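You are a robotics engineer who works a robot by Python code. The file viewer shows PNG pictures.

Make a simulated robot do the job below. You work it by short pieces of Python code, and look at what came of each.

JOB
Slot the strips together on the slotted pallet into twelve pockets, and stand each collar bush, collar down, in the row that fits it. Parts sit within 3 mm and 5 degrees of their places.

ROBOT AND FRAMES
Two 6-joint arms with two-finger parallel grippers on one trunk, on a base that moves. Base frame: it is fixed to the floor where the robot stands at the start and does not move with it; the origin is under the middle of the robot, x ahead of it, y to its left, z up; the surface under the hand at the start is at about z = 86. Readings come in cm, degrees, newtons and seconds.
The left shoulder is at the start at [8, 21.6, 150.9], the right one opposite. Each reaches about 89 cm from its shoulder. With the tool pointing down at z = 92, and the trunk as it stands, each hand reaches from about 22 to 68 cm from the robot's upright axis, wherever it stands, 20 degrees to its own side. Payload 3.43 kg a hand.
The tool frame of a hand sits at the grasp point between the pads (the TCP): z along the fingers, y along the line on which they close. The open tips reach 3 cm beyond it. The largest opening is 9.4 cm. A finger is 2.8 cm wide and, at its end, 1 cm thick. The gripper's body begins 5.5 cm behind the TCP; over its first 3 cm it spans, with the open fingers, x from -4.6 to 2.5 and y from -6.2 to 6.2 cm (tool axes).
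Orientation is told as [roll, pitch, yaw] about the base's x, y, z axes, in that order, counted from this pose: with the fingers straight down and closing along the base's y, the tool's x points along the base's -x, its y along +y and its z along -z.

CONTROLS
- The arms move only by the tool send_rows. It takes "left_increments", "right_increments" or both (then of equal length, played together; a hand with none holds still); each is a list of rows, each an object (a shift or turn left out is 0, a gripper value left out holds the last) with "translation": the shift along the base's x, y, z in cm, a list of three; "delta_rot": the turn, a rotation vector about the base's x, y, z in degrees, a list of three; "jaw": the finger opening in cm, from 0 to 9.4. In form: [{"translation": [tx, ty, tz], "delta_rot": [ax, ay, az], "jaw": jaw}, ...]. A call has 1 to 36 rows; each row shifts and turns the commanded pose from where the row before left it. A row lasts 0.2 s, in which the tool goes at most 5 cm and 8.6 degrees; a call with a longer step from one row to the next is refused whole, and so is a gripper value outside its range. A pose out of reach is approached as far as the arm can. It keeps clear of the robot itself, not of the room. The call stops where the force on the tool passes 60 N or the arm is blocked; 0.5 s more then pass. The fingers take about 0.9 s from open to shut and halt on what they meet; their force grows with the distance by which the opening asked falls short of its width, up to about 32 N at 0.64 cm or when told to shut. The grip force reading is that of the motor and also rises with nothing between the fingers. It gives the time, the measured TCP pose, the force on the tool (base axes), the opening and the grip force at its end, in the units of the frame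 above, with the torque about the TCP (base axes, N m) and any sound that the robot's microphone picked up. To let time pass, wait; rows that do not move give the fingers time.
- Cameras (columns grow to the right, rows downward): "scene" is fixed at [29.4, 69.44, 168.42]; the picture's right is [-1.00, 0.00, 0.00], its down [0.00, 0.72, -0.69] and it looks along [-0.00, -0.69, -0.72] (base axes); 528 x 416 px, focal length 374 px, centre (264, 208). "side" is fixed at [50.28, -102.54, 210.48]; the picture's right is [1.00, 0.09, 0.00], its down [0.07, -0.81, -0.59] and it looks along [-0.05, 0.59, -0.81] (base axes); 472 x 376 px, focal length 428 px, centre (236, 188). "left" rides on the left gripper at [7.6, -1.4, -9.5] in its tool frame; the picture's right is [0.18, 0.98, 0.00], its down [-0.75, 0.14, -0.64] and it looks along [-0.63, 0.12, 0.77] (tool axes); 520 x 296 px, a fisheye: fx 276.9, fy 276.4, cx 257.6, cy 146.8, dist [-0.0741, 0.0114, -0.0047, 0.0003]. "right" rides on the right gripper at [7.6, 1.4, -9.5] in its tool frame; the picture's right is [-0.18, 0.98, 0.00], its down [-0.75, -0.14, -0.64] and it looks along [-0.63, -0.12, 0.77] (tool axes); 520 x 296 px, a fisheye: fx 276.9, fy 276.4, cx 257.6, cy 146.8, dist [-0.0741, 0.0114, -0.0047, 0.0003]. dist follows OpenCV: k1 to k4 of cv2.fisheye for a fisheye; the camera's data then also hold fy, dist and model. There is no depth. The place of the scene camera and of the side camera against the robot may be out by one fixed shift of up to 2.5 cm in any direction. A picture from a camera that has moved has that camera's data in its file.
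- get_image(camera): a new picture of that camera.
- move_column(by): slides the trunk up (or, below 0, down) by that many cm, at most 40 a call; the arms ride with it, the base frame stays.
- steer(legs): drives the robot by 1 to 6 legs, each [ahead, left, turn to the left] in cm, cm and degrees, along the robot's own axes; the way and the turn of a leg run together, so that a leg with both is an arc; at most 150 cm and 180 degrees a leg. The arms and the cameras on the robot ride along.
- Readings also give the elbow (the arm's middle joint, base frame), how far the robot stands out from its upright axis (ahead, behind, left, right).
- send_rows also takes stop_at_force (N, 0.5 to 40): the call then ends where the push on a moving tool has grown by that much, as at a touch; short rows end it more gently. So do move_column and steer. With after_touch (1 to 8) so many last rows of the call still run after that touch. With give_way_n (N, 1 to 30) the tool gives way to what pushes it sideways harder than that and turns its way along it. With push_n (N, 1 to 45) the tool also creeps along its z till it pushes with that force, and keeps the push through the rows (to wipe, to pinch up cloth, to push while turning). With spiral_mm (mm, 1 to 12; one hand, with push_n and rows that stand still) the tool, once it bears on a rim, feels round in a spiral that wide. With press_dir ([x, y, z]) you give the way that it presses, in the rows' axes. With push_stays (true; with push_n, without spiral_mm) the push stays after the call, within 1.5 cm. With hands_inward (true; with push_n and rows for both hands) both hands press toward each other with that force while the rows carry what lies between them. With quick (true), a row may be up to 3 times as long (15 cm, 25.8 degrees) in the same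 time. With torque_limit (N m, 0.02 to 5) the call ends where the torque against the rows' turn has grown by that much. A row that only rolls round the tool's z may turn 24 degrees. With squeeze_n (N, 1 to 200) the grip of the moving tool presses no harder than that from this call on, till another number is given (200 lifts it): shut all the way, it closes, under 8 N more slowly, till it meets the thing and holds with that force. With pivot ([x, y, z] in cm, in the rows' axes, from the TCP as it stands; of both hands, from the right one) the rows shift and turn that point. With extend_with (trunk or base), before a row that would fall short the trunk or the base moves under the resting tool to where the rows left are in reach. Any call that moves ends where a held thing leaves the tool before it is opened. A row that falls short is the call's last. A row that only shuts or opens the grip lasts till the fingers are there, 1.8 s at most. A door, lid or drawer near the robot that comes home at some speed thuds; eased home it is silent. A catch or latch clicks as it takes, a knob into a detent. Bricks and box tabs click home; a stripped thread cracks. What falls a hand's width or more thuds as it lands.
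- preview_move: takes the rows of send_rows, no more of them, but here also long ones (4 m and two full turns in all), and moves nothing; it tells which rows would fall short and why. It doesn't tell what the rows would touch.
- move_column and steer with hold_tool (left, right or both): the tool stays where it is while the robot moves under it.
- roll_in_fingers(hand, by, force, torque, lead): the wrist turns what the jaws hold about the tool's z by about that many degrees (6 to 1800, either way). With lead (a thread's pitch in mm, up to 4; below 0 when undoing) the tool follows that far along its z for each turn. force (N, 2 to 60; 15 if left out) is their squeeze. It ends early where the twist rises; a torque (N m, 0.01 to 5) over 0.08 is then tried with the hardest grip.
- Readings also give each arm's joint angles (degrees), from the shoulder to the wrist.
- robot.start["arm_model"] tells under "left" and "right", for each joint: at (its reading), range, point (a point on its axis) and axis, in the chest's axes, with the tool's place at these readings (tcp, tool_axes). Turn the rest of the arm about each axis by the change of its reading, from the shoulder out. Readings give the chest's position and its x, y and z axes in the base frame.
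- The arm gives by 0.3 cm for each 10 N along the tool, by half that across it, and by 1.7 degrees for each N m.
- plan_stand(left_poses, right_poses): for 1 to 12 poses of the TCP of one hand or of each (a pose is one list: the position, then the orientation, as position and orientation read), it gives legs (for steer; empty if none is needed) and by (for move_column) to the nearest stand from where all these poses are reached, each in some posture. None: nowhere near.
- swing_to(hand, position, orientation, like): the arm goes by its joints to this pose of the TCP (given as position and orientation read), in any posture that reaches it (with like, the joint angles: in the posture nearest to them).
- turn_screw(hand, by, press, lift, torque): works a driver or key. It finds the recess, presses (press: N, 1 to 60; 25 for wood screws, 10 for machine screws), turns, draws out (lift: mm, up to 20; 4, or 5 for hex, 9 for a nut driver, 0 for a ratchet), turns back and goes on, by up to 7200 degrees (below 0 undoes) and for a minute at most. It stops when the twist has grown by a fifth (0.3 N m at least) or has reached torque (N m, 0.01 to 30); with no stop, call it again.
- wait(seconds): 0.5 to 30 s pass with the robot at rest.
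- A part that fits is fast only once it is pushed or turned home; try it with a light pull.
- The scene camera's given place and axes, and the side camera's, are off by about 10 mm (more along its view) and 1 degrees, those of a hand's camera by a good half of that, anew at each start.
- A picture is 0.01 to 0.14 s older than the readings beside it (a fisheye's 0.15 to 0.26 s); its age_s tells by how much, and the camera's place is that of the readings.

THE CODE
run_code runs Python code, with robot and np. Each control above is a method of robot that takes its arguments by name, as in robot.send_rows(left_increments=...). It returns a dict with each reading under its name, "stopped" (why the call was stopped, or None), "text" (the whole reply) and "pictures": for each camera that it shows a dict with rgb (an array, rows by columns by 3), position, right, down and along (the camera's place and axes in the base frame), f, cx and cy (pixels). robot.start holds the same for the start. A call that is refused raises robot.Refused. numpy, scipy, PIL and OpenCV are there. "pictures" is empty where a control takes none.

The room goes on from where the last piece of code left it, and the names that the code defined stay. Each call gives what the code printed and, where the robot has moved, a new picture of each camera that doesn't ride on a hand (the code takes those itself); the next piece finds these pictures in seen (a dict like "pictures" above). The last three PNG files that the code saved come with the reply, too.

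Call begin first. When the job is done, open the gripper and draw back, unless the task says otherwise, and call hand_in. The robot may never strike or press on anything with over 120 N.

Request:
begin()

```text
The code runs in /workdir/runs/start0.
time: 0.0
left_position: [54.12, 29.82, 108.18]
left_orientation: [0.1, -0.1, 0.0]
left_ft_force: [0.8, 0.9, 0.4]
left_torque: [-0.02, 0.01, 0.0]
left_width: 9.42
left_grasp_force: 0.0
left_joint angles: [10.1, 21.2, 0.0, 94.2, 0.0, -115.2, -10.1]
left_elbow: [24.09, 24.41, 118.25]
right_position: [60.84, -26.47, 108.34]
right_orientation: [0.0, 0.0, 0.0]
right_ft_force: [-0.2, 0.4, -0.5]
right_torque: [0.01, 0.02, 0.03]
right_width: 9.41
right_grasp_force: 0.1
right_joint angles: [5.3, 31.1, 0.0, 78.2, 0.0, -109.3, -5.3]
right_elbow: [29.63, -23.39, 121.69]
trunk travel left (down, up): [-84.0, 0.0]
robot x, y, heading: [0.03, -0.24, -0.1]
stands out: [65.5, 33.2, 36.0, 32.7]
chest position: [0.01, 0.01, 150.93]
chest axes: [[1.0, 0.0, -0.0003], [0.0, 1.0, 0.0], [0.0003, 0.0, 1.0]]
at 0 s; pictures: scene, side
```

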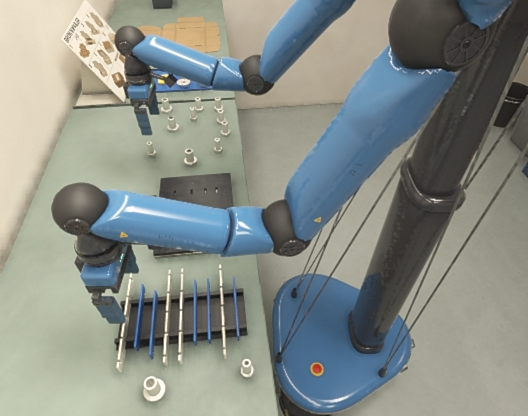

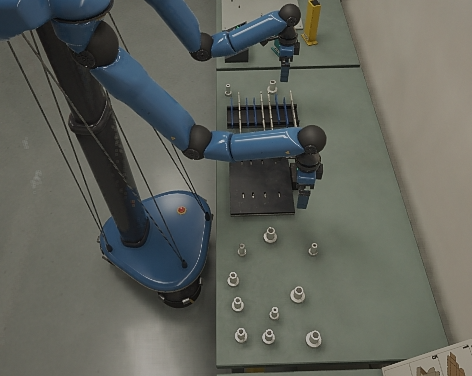

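```python
from PIL import Image
import cv2, json
def save(p,name,s=2,crop=None):
    im=Image.fromarray(p['rgb'] if isinstance(p,dict) else p)
    if crop: im=im.crop(crop)
    im=im.resize((int(im.width*s),int(im.height*s)),Image.LANCZOS); im.save(name)
print(robot.start.keys())
print(robot.start['arm_model'])
L=robot.get_image(camera='left'); R=robot.get_image(camera='right')
print(L.keys()); print(L['text'])
for k,v in L['pictures']['left'].items():
    if k!='rgb': print(k,v)
save(L['pictures']['left'],'l.png',2.5); save(R['pictures']['right'],'r.png',2.5)
save(robot.start['pictures']['scene'],'s.png',4,(60,80,300,416))
```

```text
dict_keys(['stopped', 'text', 'time', 'left_position', 'left_orientation', 'left_ft_force', 'left_torque', 'left_width', 'left_grasp_force', 'left_joint angles', 'left_elbow', 'right_position', 'right_orientation', 'right_ft_force', 'right_torque', 'right_width', 'right_grasp_force', 'right_joint angles', 'right_elbow', 'trunk travel left (down, up)', 'robot x, y, heading', 'stands out', 'chest position', 'chest axes', 'pictures', 'arm_model'])
{'left': {'at': [10.09, 21.17, 0.0, 94.15, 0.0, -115.17, -10.09], 'range': [[-107.0, 107.0], [-66.0, 124.0], [0.0, 0.0], [2.0, 147.0], [-164.0, 164.0], [-115.0, 115.0], [-172.0, 172.0]], 'point': [[7.96, 21.56, 10.21], [7.96, 21.56, 0.02], [11.83, 22.25, -10.11], [24.25, 24.46, -32.43], [34.85, 26.35, -31.43], [54.07, 29.77, -22.19], [54.09, 29.77, -29.19]], 'axis': [[-0.0003, 0.0, 1.0], [0.1752, -0.9845, 0.0], [0.0, 0.0, 0.0], [0.1752, -0.9845, 0.0], [-0.8898, -0.1584, -0.428], [0.1753, -0.9845, 0.0], [-0.0029, -0.0005, 1.0]], 'slides': [False, False, False, False, False, False, False], 'tcp': [54.13, 29.78, -42.69], 'tool_axes': [[-1.0, 0.0, -0.0029], [0.0, 1.0, 0.0005], [0.0029, 0.0005, -1.0]]},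 'right': {'at': [5.32, 31.08, 0.0, 78.23, 0.0, -109.31, -5.31], 'range': [[-107.0, 107.0], [-66.0, 124.0], [0.0, 0.0], [2.0, 147.0], [-164.0, 164.0], [-115.0, 115.0], [-172.0, 172.0]], 'point': [[7.96, -21.56, 10.21], [7.96, -21.56, 0.02], [13.55, -22.08, -9.29], [29.75, -23.59, -29.1], [40.52, -24.59, -29.23], [60.81, -26.48, -22.08], [60.81, -26.48, -29.08]], 'axis': [[0.0003, 0.0, -1.0], [-0.0927, -0.9957, 0.0], [0.0, 0.0, 0.0], [-0.0927, -0.9957, 0.0], [0.9396, -0.0875, 0.331], [-0.0927, -0.9957, 0.0], [0.0003, 0.0, -1.0]], 'slides': [False, False, False, False, False, False, False], 'tcp': [60.81, -26.48, -42.58], 'tool_axes': [[-1.0, 0.0001, -0.0003], [0.0001, 1.0, 0.0], [0.0003, 0.0, -1.0]]}}
dict_keys(['stopped', 'text', 'taken', 'pictures'])
taken
position [ 46.72  28.35 117.62]
right [-0.1829  0.9831 -0.0015]
down [0.7521 0.141  0.6439]
along [ 0.6332  0.1166 -0.7651]
f 276.9
cx 257.6
cy 146.8
fy 276.4
dist [-0.0741  0.0114 -0.0047  0.0003]
model fisheye
age_s 0.185
at 0 s; pictures: l.png, r.png, s.png
```

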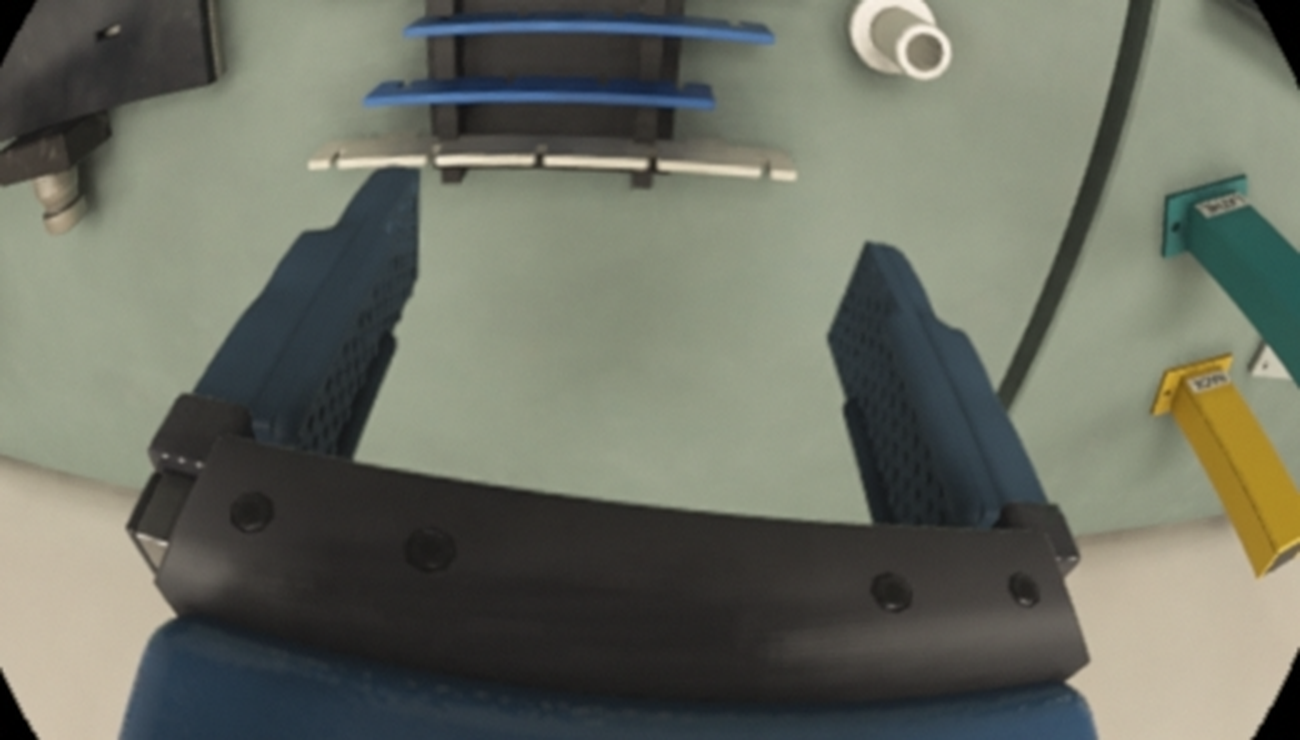

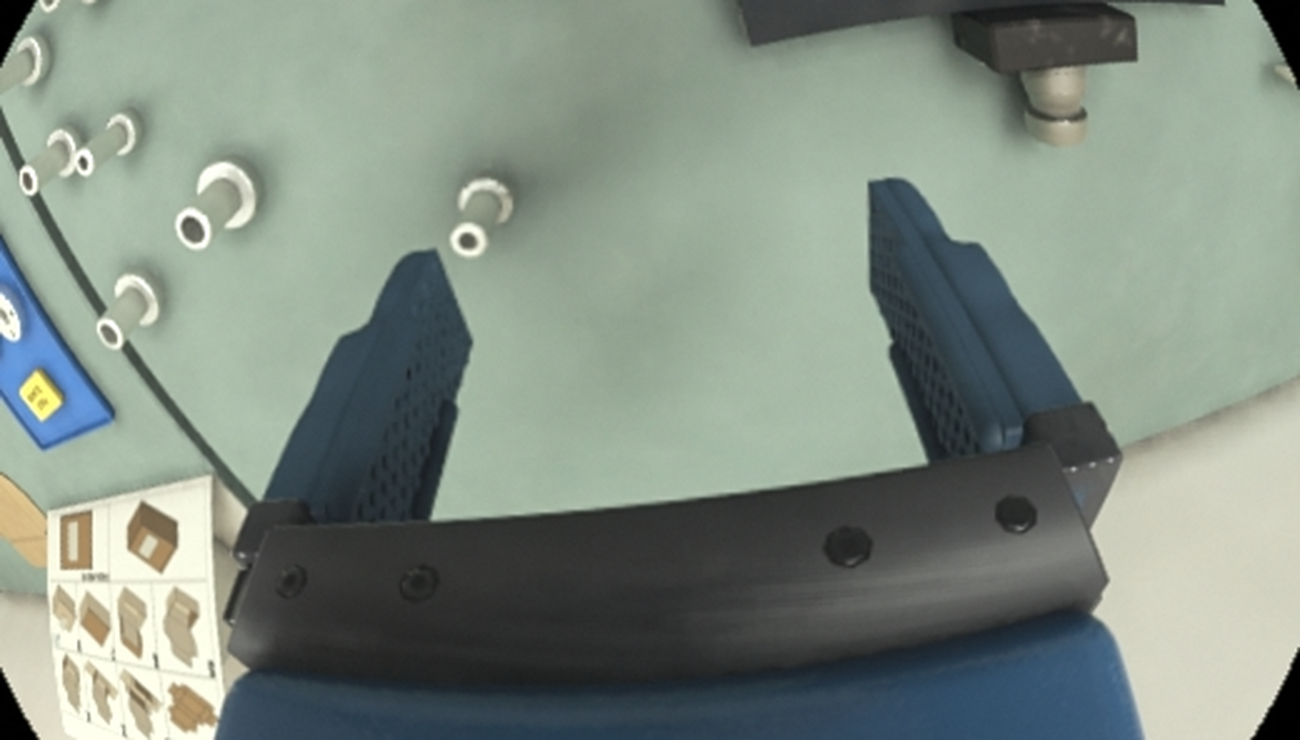

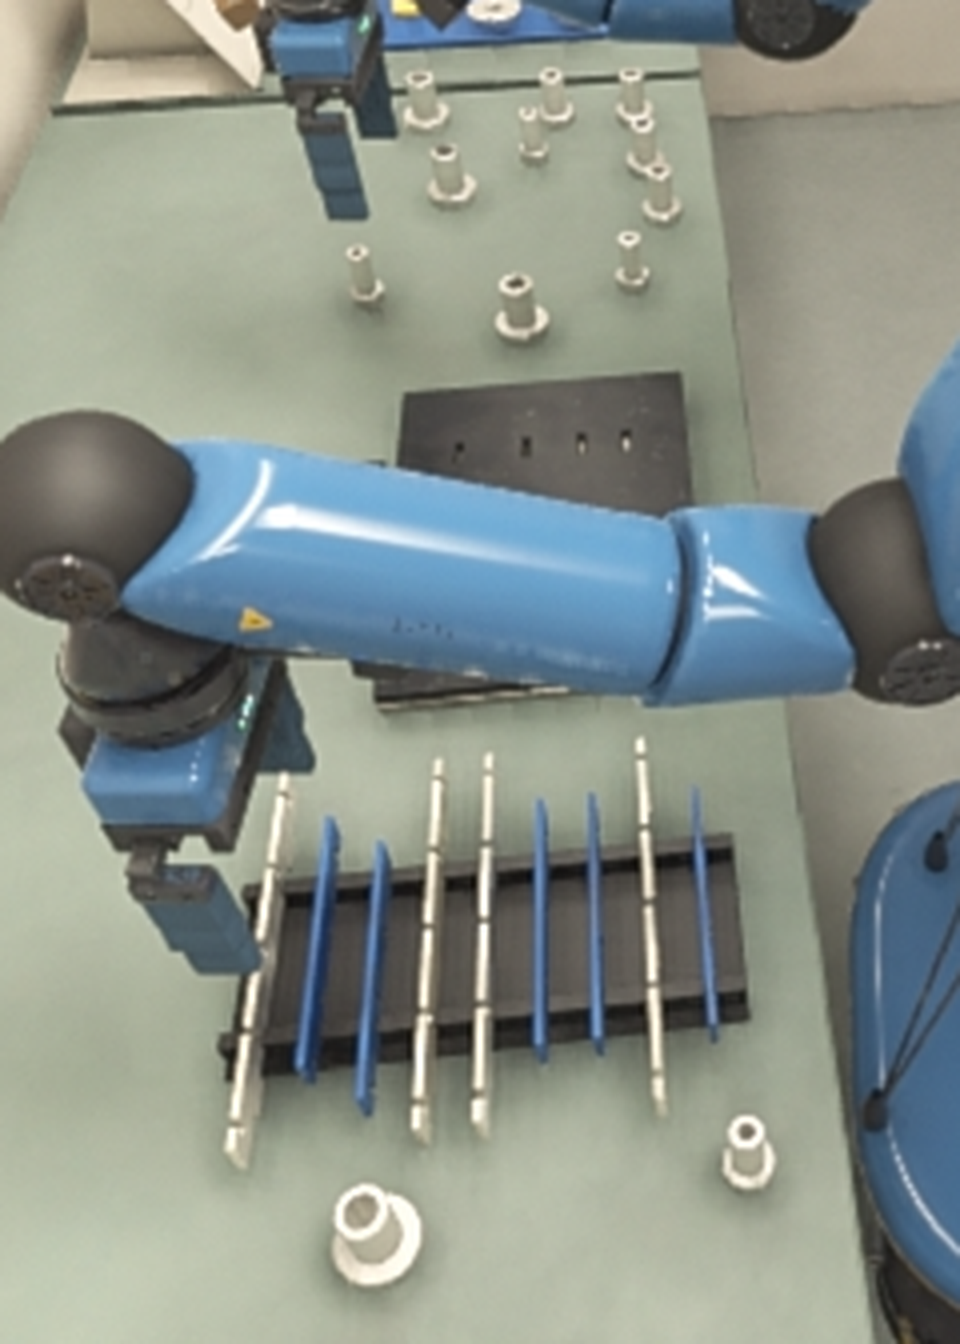

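```python
from scipy.spatial.transform import Rotation as Rot
import pickle, time
np.set_printoptions(precision=3,suppress=True,linewidth=160)
R0=np.diag([-1.,1,-1])
def o2R(o): return Rot.from_euler('xyz',o,degrees=True).as_matrix()@R0
def R2o(R): return Rot.from_matrix(R@R0).as_euler('xyz',degrees=True)
def camR(p): return np.array([p['right'],p['down'],p['along']],float).T
def ray(p,u,v):
    if p.get('model')=='fisheye':
        x=(u-p['cx'])/p['f']; y=(v-p['cy'])/p['fy']; td=np.hypot(x,y); k=p['dist']; t=td
        for _ in range(20):
            t=td/(1+k[0]*t**2+k[1]*t**4+k[2]*t**6+k[3]*t**8)
        s=np.sin(t)/max(td,1e-12); d=np.array([x*s,y*s,np.cos(t)])
    else:
        d=np.array([(u-p['cx'])/p['f'],(v-p['cy'])/p['f'],1.]); d/=np.linalg.norm(d)
    return camR(p)@d
def hit(p,u,v,z):
    d=ray(p,u,v); o=np.array(p['position'],float); return o+d*(z-o[2])/d[2]
def proj(p,X):
    X=np.asarray(X,float); c=(X-np.array(p['position']))@camR(p)
    if p.get('model')=='fisheye':
        r=np.hypot(c[...,0],c[...,1]); t=np.arctan2(r,c[...,2]); k=p['dist']
        td=t*(1+k[0]*t**2+k[1]*t**4+k[2]*t**6+k[3]*t**8); s=td/np.maximum(r,1e-12)
        return np.stack([p['f']*c[...,0]*s+p['cx'],p['fy']*c[...,1]*s+p['cy']],-1)
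    return np.stack([p['f']*c[...,0]/c[...,2]+p['cx'],p['f']*c[...,1]/c[...,2]+p['cy']],-1)
S=robot.start['pictures']['scene']; D=robot.start['pictures']['side']
print({k:v for k,v in S.items() if k!='rgb'})
for n,(u,v) in dict(pal1=(161,178),pal2=(230,173),pal3=(154,256),rack1=(116,350),rack2=(247,335),rack3=(243,289),b1=(154,389),b2=(246,369),b3=(190,159),b4=(166,108),b5=(218,107)).items(): print(n,hit(S,u,v,86.5))
for n,(u,v) in dict(pal1=(230,214),pal2=(295,212),b3=(270,236),b4=(314,340),b5=(241,336),b1=(272,89),b2=(228,91)).items(): print(n,hit(D,u,v,86.5))
save(D,'d.png',4,(200,60,360,376))
```

```text
{'position': array([ 29.4 ,  69.44, 168.42]), 'right': array([-1.   ,  0.003,  0.   ]), 'down': array([ 0.002,  0.719, -0.695]), 'along': array([-0.002, -0.695, -0.719]), 'f': 374.0, 'cx': 264.0, 'cy': 208.0, 'age_s': 0.071}
pal1 [ 63.121 -23.634  86.5  ]
pal2 [ 40.485 -26.086  86.5  ]
pal3 [59.019  8.252 86.5  ]
rack1 [62.272 34.161 86.5  ]
rack2 [33.177 30.754 86.5  ]
rack3 [34.53  18.616 86.5  ]
b1 [52.146 42.429 86.5  ]
b2 [33.175 38.413 86.5  ]
b3 [ 54.886 -33.6    86.5  ]
b4 [ 69.228 -67.011  86.5  ]
b5 [ 47.929 -67.716  86.5  ]
pal1 [ 41.402 -23.68   86.5  ]
pal2 [ 63.602 -20.943  86.5  ]
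b3 [ 55.407 -31.131  86.5  ]
b4 [ 69.217 -63.911  86.5  ]
b5 [ 48.437 -64.578  86.5  ]
b1 [53.402 41.369 86.5  ]
b2 [34.652 38.468 86.5  ]
at 0 s; pictures: d.png
```

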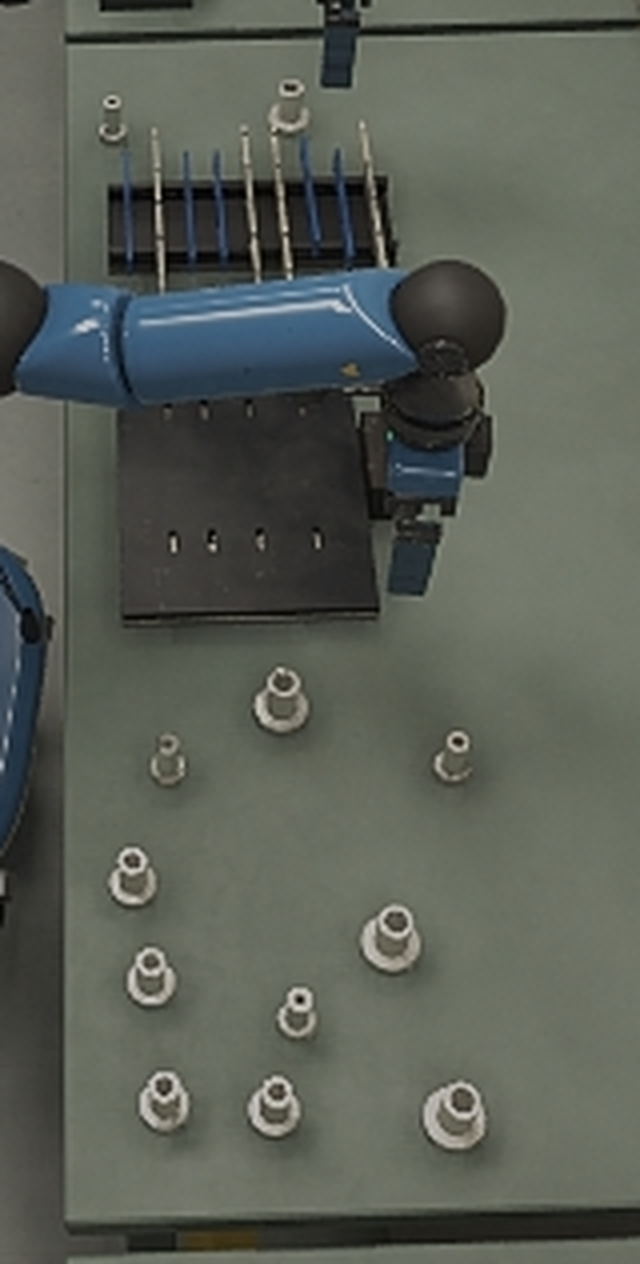

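```python
from scipy.optimize import least_squares
AM=robot.start['arm_model']
ST={'r':robot.start}
def fk(h,q,chest=None):
    m=AM[h]; T=np.eye(4)
    for i in range(7):
        a=np.array(m['axis'][i],float)
        if np.linalg.norm(a)<.5: continue
        a/=np.linalg.norm(a); Rr=Rot.from_rotvec(a*np.radians(q[i]-m['at'][i])).as_matrix(); pt=np.array(m['point'][i])
        A=np.eye(4);A[:3,:3]=Rr;A[:3,3]=pt-Rr@pt; T=T@A
    p=T[:3,:3]@np.array(m['tcp'])+T[:3,3]; Rt=T[:3,:3]@np.array(m['tool_axes']).T
    C=np.array(ST['r']['chest axes']).T; c=np.array(ST['r']['chest position']) if chest is None else np.array(chest)
    return C@p+c, C@Rt
def ik(h,p,R,q0=None,chest=None):
    m=AM[h]; idx=[0,1,3,4,5,6]
    q0=np.array(ST['r'][h+'_joint angles'] if q0 is None else q0,float)
    def f(x):
        q=np.zeros(7);q[idx]=x; pp,RR=fk(h,q,chest)
        return np.r_[pp-p,Rot.from_matrix(RR@R.T).as_rotvec()*30]
    r=least_squares(f,q0[idx]); q=np.zeros(7);q[idx]=r.x
    rg=np.array(m['range']); marg=np.minimum(q-rg[:,0],rg[:,1]-q)[idx].min()
    return q,marg,np.abs(r.fun).max()
for z in (92,97,102,107):
    print(z,[ (x,round(ik('left',np.array([x,25,z]),o2R([0,0,0]))[0][5])) for x in (30,35,40,45,50,55,60,65)])
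for z in (92,97,102,107):
    print(z,[ (x,round(ik('left',np.array([x,-8,z]),o2R([0,0,0]))[0][5])) for x in (30,35,40,45,50,55,60,65)])
print(ik('left',np.array([60,-8,95]),o2R([0,0,0])))
print(ik('left',np.array([35,25,95]),o2R([0,0,90])))
print(ik('left',np.array([35,25,95]),o2R([0,0,-90])))
print(robot.preview_move(left_increments=[{'translation':[-15,0,-3]}])['text'])
```

```text
92 [(30, -91), (35, -92), (40, -93), (45, -92), (50, -90), (55, -87), (60, -80), (65, -62)]
97 [(30, -100), (35, -101), (40, -102), (45, -101), (50, -99), (55, -96), (60, -91), (65, -82)]
102 [(30, -109), (35, -111), (40, -111), (45, -110), (50, -108), (55, -105), (60, -100), (65, -93)]
107 [(30, -119), (35, -120), (40, -120), (45, -119), (50, -117), (55, -113), (60, -108), (65, -102)]
92 [(30, -92), (35, -91), (40, -89), (45, -86), (50, -82), (55, -72), (60, -61), (65, -60)]
97 [(30, -101), (35, -100), (40, -99), (45, -96), (50, -92), (55, -85), (60, -67), (65, -65)]
102 [(30, -110), (35, -109), (40, -107), (45, -105), (50, -101), (55, -95), (60, -87), (65, -71)]
107 [(30, -119), (35, -118), (40, -116), (45, -113), (50, -109), (55, -104), (60, -97), (65, -78)]
(array([-29.619,  53.385,   0.   ,  12.488,   0.007, -64.914,  29.618]), np.float64(10.487896097467477), np.float64(0.6464726516197885))
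(array([  7.223, -13.268,   0.   , 111.128,   0.004, -97.862,  82.778]), np.float64(17.138168048201038), np.float64(6.039613253960852e-14))
(array([  7.228, -13.278,   0.   , 111.137,   0.004, -97.86 , -97.227]), np.float64(17.139631880838905), np.float64(3.339550858072471e-13))
left hand would fall short: row 1 (row 1: joint 5 at its end (1 is at the shoulder); short by 14.4 cm and 0.0 degrees; no clear posture reaches the last pose from here; it does with the base 10.0 cm ahead and 0.0 to the left; it does with the tool turned by [15.0, 0.0, 0.0] degrees about the base axes; with extend_with the robot looks for a place from which the rows are in reach)
at 0 s; pictures: scene, side
```

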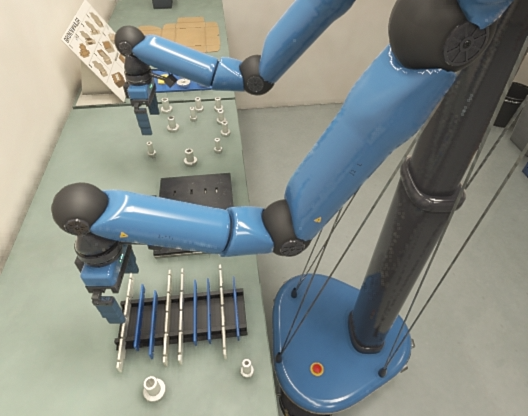

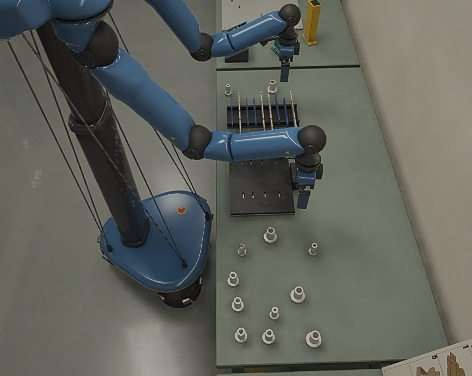

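```python
PICS=[]
def upd(r):
    if 'left_position' in r: ST['r']=r
    return r
def pose(h):
    r=ST['r']; return np.array(r[h+'_position'],float), o2R(r[h+'_orientation'])
def brief(h,r=None):
    r=r or ST['r']
    print(h,'p',np.array(r[h+'_position']),'o',np.array(r[h+'_orientation']),'F',np.array(r[h+'_ft_force']),'T',np.array(r[h+'_torque']),'w',r[h+'_width'],'g',r[h+'_grasp_force'],'t',r['time'],'stop',r['stopped'])
def mkrows(dp,rv,step=3.0,rstep=6.0,jaw=None,ease=True):
    n=int(max(1,np.ceil(max(np.linalg.norm(dp)/step,np.linalg.norm(rv)/rstep)-1e-9)))
    w=np.ones(n)
    if ease and n>=2: w=np.r_[.5,np.ones(n-1),.5]
    w/=w.sum()
    rows=[{'translation':[float(a) for a in dp*k],'delta_rot':[float(a) for a in rv*k]} for k in w]
    if jaw is not None:
        for r_ in rows: r_['jaw']=float(jaw)
    return rows
def send(h,rows,**kw):
    r=None
    for i in range(0,len(rows),36):
        r=upd(robot.send_rows(**{h+'_increments':rows[i:i+36]},**kw))
        if r['stopped']: print('STOPPED:',r['stopped']); break
    return r
def go(h,p=None,o=None,step=3.0,rstep=6.0,jaw=None,R=None,fix=0,quiet=False,**kw):
    p0,Rc=pose(h)
    p=p0 if p is None else np.array(p,float)
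    if R is None: R=Rc if o is None else o2R(o)
    rv=np.degrees(Rot.from_matrix(R@Rc.T).as_rotvec())
    r=send(h,mkrows(p-p0,rv,step,rstep,jaw),**kw)
    for _ in range(fix):
        if r['stopped']: break
        p0,Rc=pose(h); rv=np.degrees(Rot.from_matrix(R@Rc.T).as_rotvec())
        if np.linalg.norm(p-p0)<0.04 and np.linalg.norm(rv)<0.2: break
        r=send(h,mkrows(p-p0,rv,step,rstep)+[{}])
    p0,Rc=pose(h); e=np.linalg.norm(p-p0)
    if e>0.3 and not kw: print('!! off target by',e, [l for l in r['text'].split('\n') if 'short' in l])
    if not quiet: brief(h)
    return r
def snap(h,tag='',settle=True):
    if settle: upd(robot.wait(seconds=0.5))
    p=robot.get_image(camera=h)['pictures'][h]; p=dict(p); p['tcp'],p['Rt']=pose(h); p['hand']=h; p['tag']=tag; p['jaw']=ST['r'][h+'_width']
    PICS.append(p); p['id']=len(PICS)-1; return p
r=go('left',[54.1,27,102],[0,0,0]); print(r['text']); a=snap('left','rack')
go('left',[42,27,102],[0,0,0]); b=snap('left','rack')
go('left',[31,27,102],[0,0,0]); c=snap('left','rack')
save(a,'a.png',2.5);save(b,'b.png',2.5);save(c,'c.png',2.5)
```

```text
left p [ 54.04  26.91 101.85] o [ 0.2 -0.1  0. ] F [ 0.6 -1.1  0.5] T [0.02 0.02 0.  ] w 9.42 g 0.2 t 1.4 stop None
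time: 1.4
left_position: [54.04, 26.91, 101.85]
left_orientation: [0.2, -0.1, 0.0]
left_ft_force: [0.6, -1.1, 0.5]
left_torque: [0.02, 0.02, 0.0]
left_width: 9.42
left_grasp_force: 0.2
left_joint angles: [6.7, 18.1, 0.0, 87.2, 0.0, -105.2, -6.7]
left_elbow: [22.83, 23.29, 117.71]
right_position: [60.87, -26.47, 108.31]
right_orientation: [0.0, 0.0, 0.0]
right_ft_force: [0.9, 0.0, -0.3]
right_torque: [-0.01, 0.01, -0.01]
right_width: 9.41
right_grasp_force: 0.1
right_joint angles: [5.3, 31.1, 0.0, 78.1, 0.0, -109.2, -5.3]
right_elbow: [29.63, -23.39, 121.69]
left joints allow a turn about the tool's z of: [160.0, -170.0]
trunk travel left (down, up): [-84.0, 0.0]
robot x, y, heading: [0.03, -0.24, -0.1]
stands out: [65.5, 33.2, 33.2, 32.7]
chest position: [-0.0, 0.01, 150.93]
chest axes: [[1.0, 0.0, -0.0002], [0.0, 1.0, 0.0], [0.0002, 0.0, 1.0]]
!! off target by 0.3190611226708719 []
left p [ 42.15  26.92 102.27] o [ 0.1 -0.2  0. ] F [-0.2  0.8 -0.4] T [ 0.02  0.02 -0.01] w 9.42 g 0.0 t 3.5 stop None
left p [ 31.05  27.02 101.93] o [0.1 0.  0. ] F [-0.2  1.3 -0.7] T [ 0.04 -0.02 -0.01] w 9.42 g 0.1 t 5.3 stop None
at 6 s; pictures: scene, side, a.png, b.png, c.png
```

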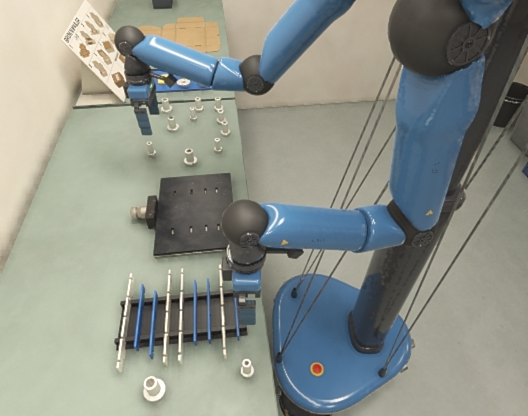

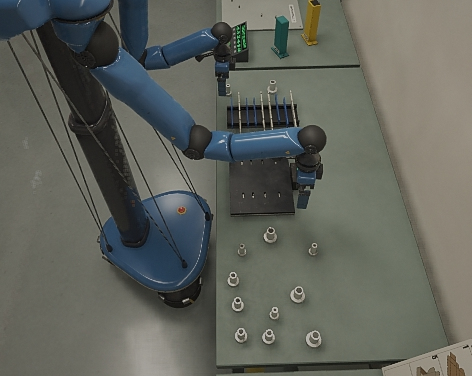

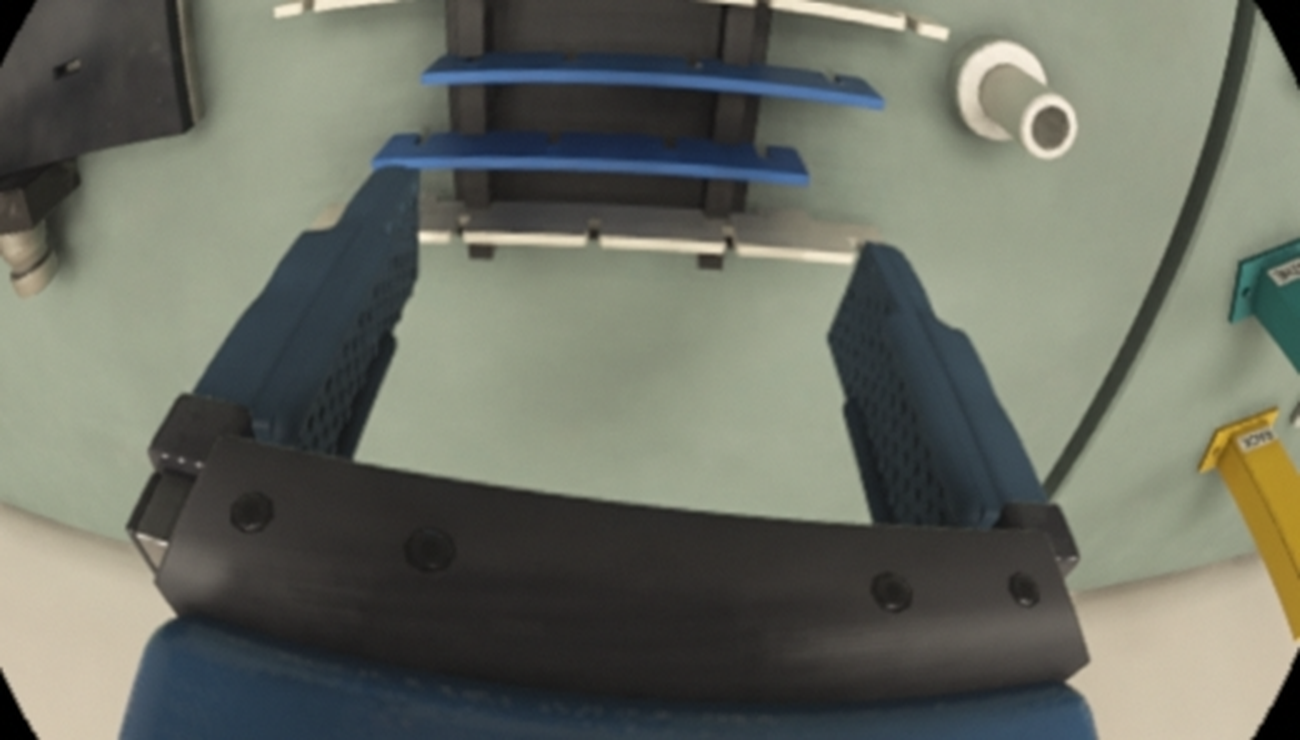

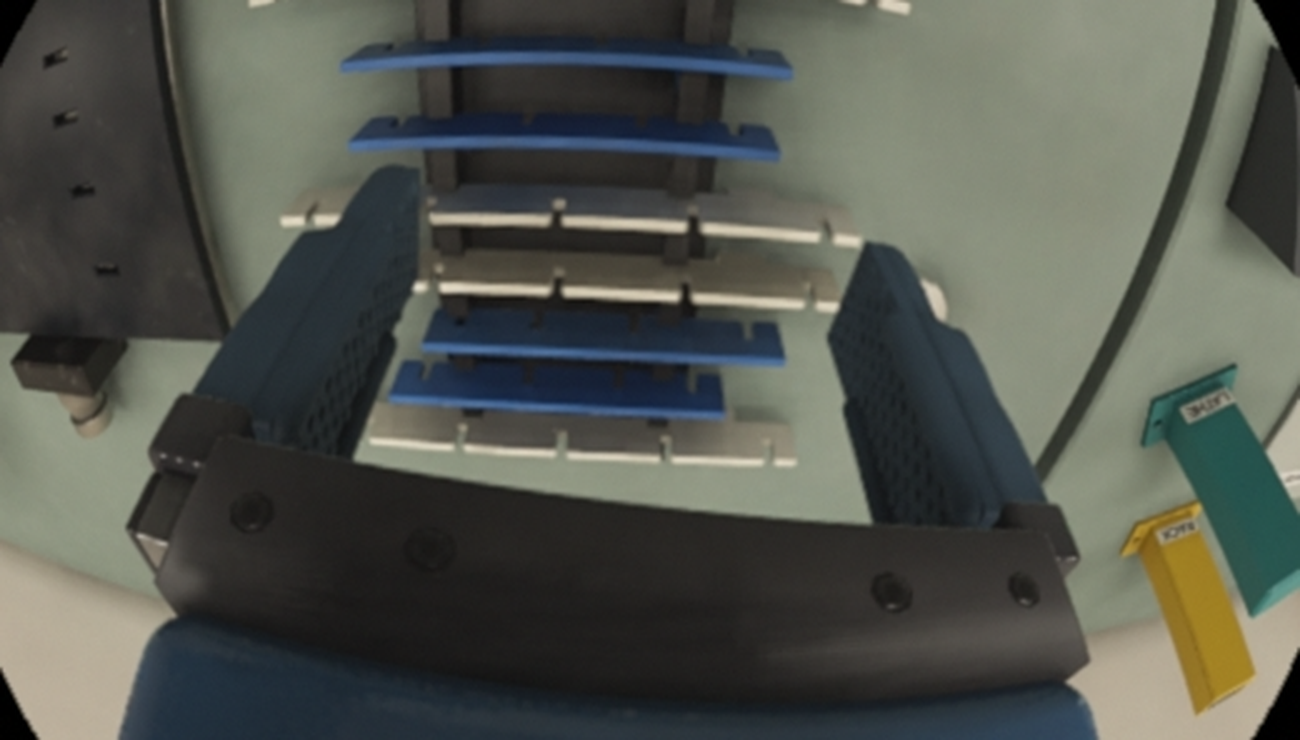

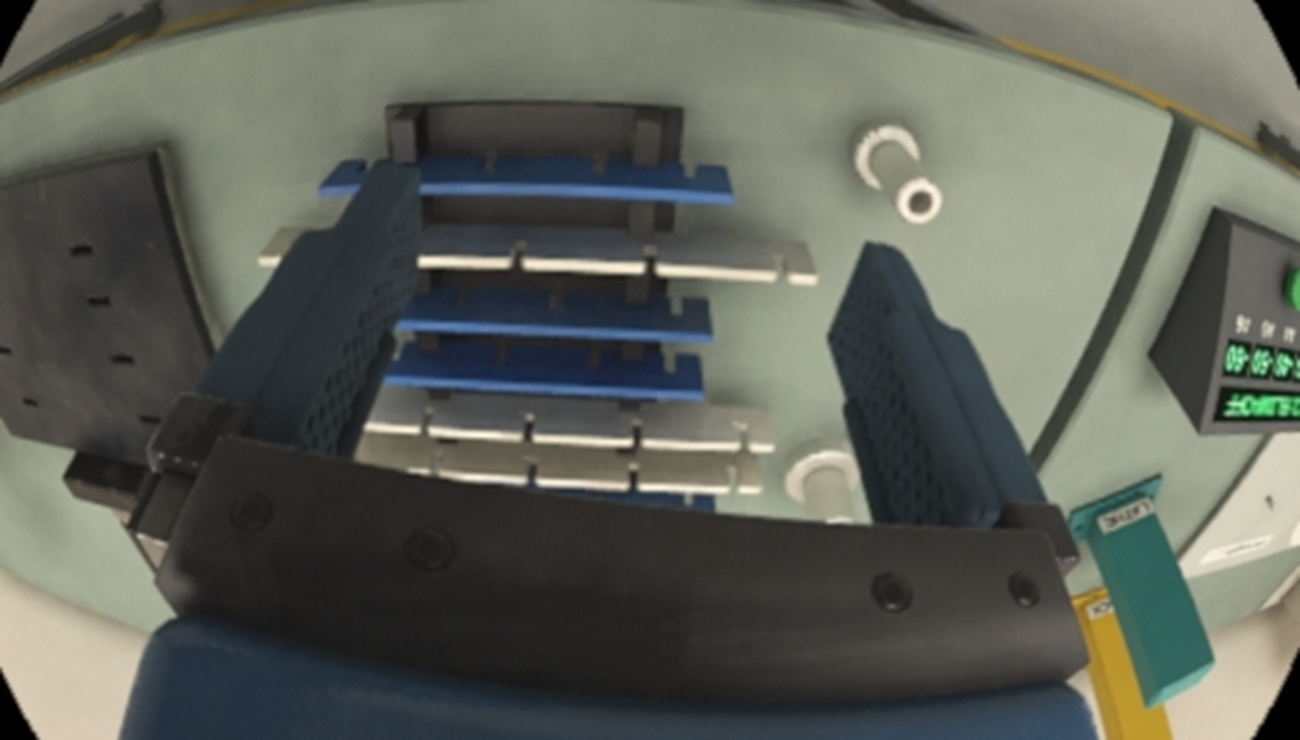

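```python
for i in range(3):
    upd(robot.wait(seconds=0.5)); brief('left')
print([ (p['tcp'],p['position']) for p in PICS])
go('left',[36,10,102],[0,0,0]); a=snap('left','pal'); brief('left')
go('left',[40,-6,102],[0,0,0]); b=snap('left','pal'); brief('left')
go('left',[48,-2,102],[0,0,0]); c=snap('left','pal'); brief('left')
save(a,'a.png',2.5);save(b,'b.png',2.5);save(c,'c.png',2.5)
```

```text
left p [ 31.13  27.1  101.94] o [0.  0.2 0. ] F [ 0.2  0.2 -0.9] T [-0.01  0.02  0.01] w 9.42 g 0.1 t 6.3 stop None
left p [ 31.12  27.1  101.94] o [0.  0.2 0. ] F [ 0.4 -0.5  0. ] T [0.02 0.   0.02] w 9.42 g 0.0 t 6.8 stop None
left p [ 31.11  27.09 101.94] o [0.  0.2 0. ] F [ 0.2 -0.4  0.7] T [-0.03  0.02 -0.03] w 9.42 g 0.0 t 7.3 stop None
[(array([ 54.12,  27.01, 101.77]), array([ 46.67,  25.59, 111.22])), (array([ 42.16,  26.9 , 102.28]), array([ 34.66,  25.41, 111.79])), (array([ 31.11,  27.09, 101.94]), array([ 23.72,  25.57, 111.57]))]
left p [ 36.07   9.97 102.1 ] o [-0.1 -0.2  0. ] F [ 0.5 -0.7  0.2] T [ 0.03 -0.04 -0.01] w 9.42 g 0.1 t 9.2 stop None
left p [ 36.06   9.93 102.05] o [-0.2 -0.2 -0.1] F [ 0.5  0.1 -1.3] T [0. 0. 0.] w 9.42 g 0.0 t 9.7 stop None
!! off target by 0.3986226285598929 []
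left p [ 39.7   -6.08 101.75] o [0.1 0.3 0.1] F [ 0.7 -0.2  0.5] T [ 0.   -0.01  0.01] w 9.42 g 0.0 t 11.6 stop None
left p [ 39.73  -6.1  101.74] o [0.1 0.3 0.1] F [-0.4 -0.1 -0.9] T [-0.02  0.01  0.01] w 9.42 g 0.0 t 12.1 stop None
!! off target by 0.388844441904471 []
left p [ 47.92  -1.62 102.02] o [ 0.  -0.1  0.1] F [ 0.6 -0.1  0.9] T [ 0.02  0.01 -0.01] w 9.42 g 0.0 t 13.6 stop None
left p [ 47.9   -1.64 102.  ] o [ 0.  -0.1  0.1] F [-0.7  0.6 -0.1] T [ 0.02 -0.02  0.  ] w 9.42 g 0.0 t 14.1 stop None
at 14 s; pictures: scene, side, a.png, b.png, c.png
```

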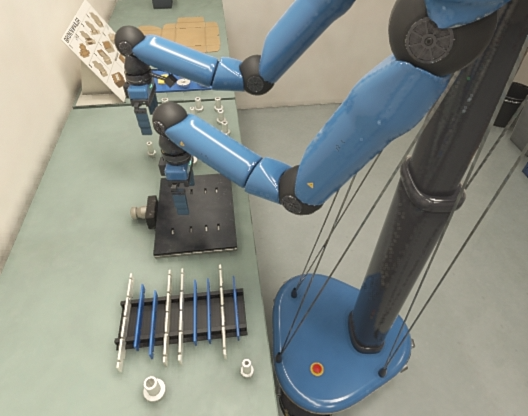

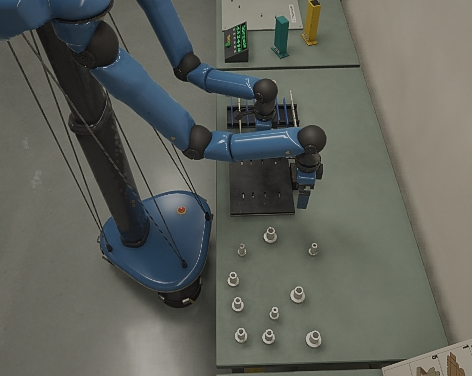

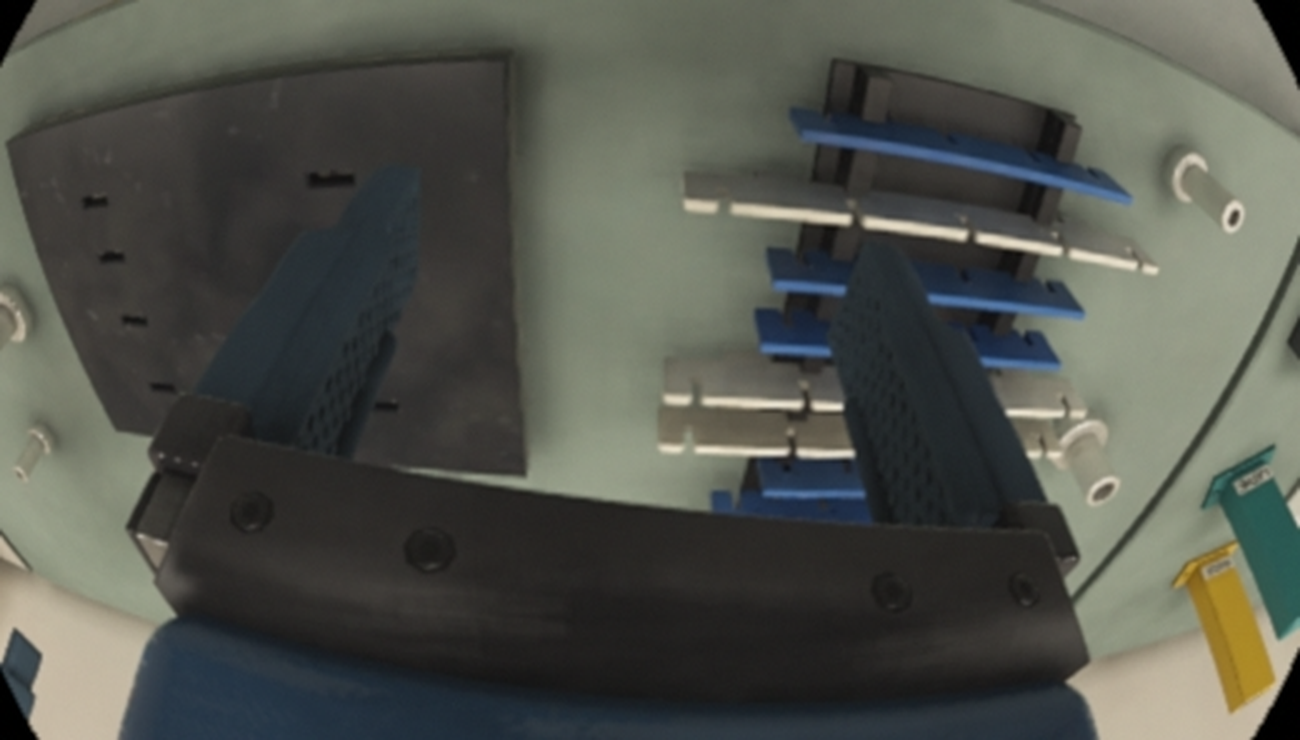

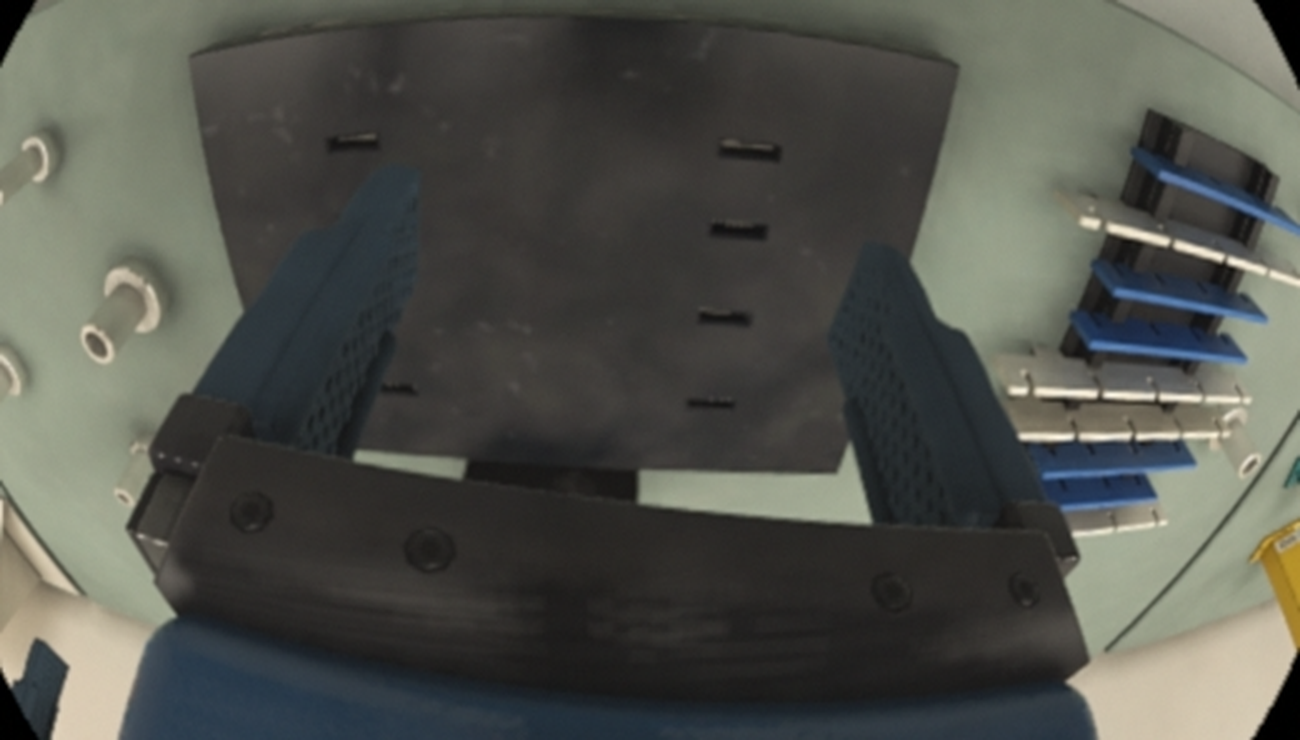

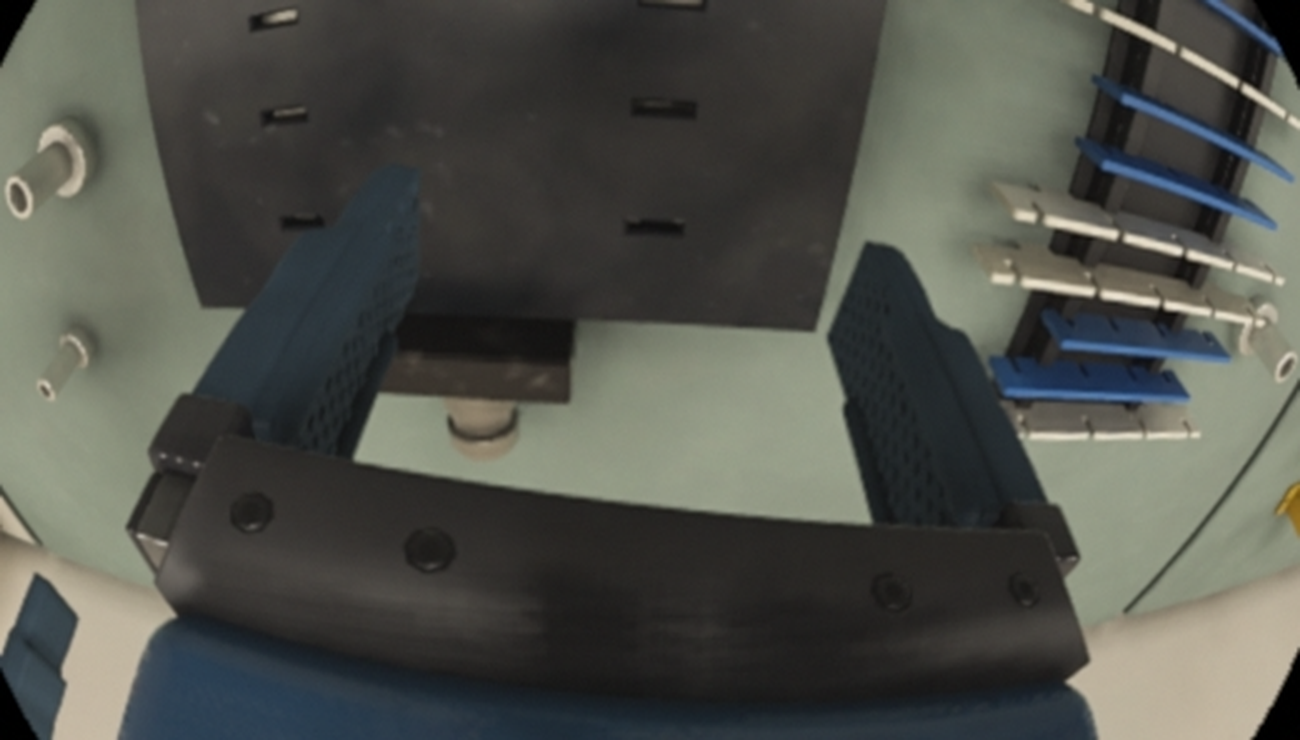

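```python
CMD={'left':[np.array([48.05,-1.85,102.12]),o2R([0,0,0.05])],'right':[np.array([60.85,-26.47,108.32]),o2R([0,0,0])]}
LOG=[]
def send(h,rows,**kw):
    r=None
    for i in range(0,len(rows),36):
        r=upd(robot.send_rows(**{h+'_increments':rows[i:i+36]},**kw))
        if r['stopped'] or 'short' in r['text'] or any(k in kw for k in('push_n','give_way_n')):
            print('NOTE:',r['stopped'],[l for l in r['text'].split('\n') if ':' not in l or 'short' in l or 'sound' in l]); CMD[h]=list(pose(h)); break
        for w in rows[i:i+36]:
            CMD[h][0]=CMD[h][0]+np.array(w.get('translation',[0,0,0])); CMD[h][1]=Rot.from_rotvec(np.radians(w.get('delta_rot',[0,0,0]))).as_matrix()@CMD[h][1]
    return r
def go(h,p=None,o=None,step=3.0,rstep=6.0,jaw=None,R=None,quiet=False,d=None,**kw):
    p0,Rc=CMD[h]
    p=p0 if p is None else np.array(p,float)
    if d is not None: p=p+np.array(d,float)
    if R is None: R=Rc if o is None else o2R(o)
    rv=np.degrees(Rot.from_matrix(R@Rc.T).as_rotvec())
    r=send(h,mkrows(p-p0,rv,step,rstep,jaw),**kw)
    p1,R1=pose(h); e=np.linalg.norm(p-p1)
    if e>0.5 and not kw: print('!! off target by',e)
    if not quiet: brief(h)
    return r
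def snap(h,tag='',settle=True,cam=None):
    if settle: upd(robot.wait(seconds=0.5))
    p=robot.get_image(camera=h)['pictures'][h]; p=dict(p); p['tcp'],p['Rt']=pose(h); p['hand']=h; p['tag']=tag; p['jaw']=ST['r'][h+'_width']
    p['cmd'],p['Rcmd']=CMD[h][0].copy(),CMD[h][1].copy(); p['q']=np.array(ST['r'][h+'_joint angles']); p['chest']=np.array(ST['r']['chest position'])
    PICS.append(p); p['id']=len(PICS)-1; return p
def dev(p):
    print(p['id'],'cmd',p['cmd'],'meas-cmd',p['tcp']-p['cmd'],np.degrees(Rot.from_matrix(p['Rt']@p['Rcmd'].T).as_rotvec()),'cam in tool',(p['position']-p['tcp'])@p['Rt'],'fk-meas',fk(p['hand'],p['q'],p['chest'])[0]-p['tcp'],p['chest'])
views=[([44,-8,102],[0,0,0]),([40,-10,98],[0,0,0]),([44,-2,100],[0,0,-45]),([50,6,102],[0,0,-90]),([50,2,97],[0,0,-90]),([46,-4,97],[0,0,-90])]
for p_,o_ in views:
    go('left',p_,o_,quiet=True); dev(snap('left','pal'))
save(PICS[-3],'a.png',2.5);save(PICS[-2],'b.png',2.5);save(PICS[-1],'c.png',2.5)
```

```text
6 cmd [ 44.  -8. 102.] meas-cmd [ 0.08  0.04 -0.12] [ 0.  -0.1  0.1] cam in tool [ 7.416 -1.417 -9.653] fk-meas [-0.04  -0.028  0.126] [ -0.04  -0.05 150.76]
7 cmd [ 40. -10.  98.] meas-cmd [ 0.09 -0.02  0.25] [ 0.  -0.1  0.1] cam in tool [ 7.596 -1.487 -9.453] fk-meas [-0.1   -0.046 -0.1  ] [ -0.07  -0.05 150.76]
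8 cmd [ 44.  -2. 100.] meas-cmd [-0.03  0.15 -0.03] [-0.212 -0.212 -0.1  ] cam in tool [ 7.613 -1.159 -9.54 ] fk-meas [-0.095 -0.017 -0.075] [ -0.04  -0.05 150.76]
9 cmd [ 50.   6. 102.] meas-cmd [ 0.   -0.03  0.1 ] [-0.5    0.001 -0.2  ] cam in tool [ 7.533 -1.307 -9.466] fk-meas [-0.127  0.011 -0.145] [ -0.04  -0.04 150.76]
10 cmd [50.  2. 97.] meas-cmd [0.01 0.07 0.08] [-0.3  0.1 -0.1] cam in tool [ 7.468 -1.31  -9.547] fk-meas [-0.031 -0.108 -0.027] [ -0.04  -0.06 150.76]
11 cmd [46. -4. 97.] meas-cmd [-0.02  0.11  0.03] [-0.3  0.1 -0.1] cam in tool [ 7.648 -1.32  -9.558] fk-meas [-0.149 -0.106 -0.02 ] [ -0.05  -0.06 150.76]
at 26 s; pictures: scene, side, a.png, b.png, c.png
```

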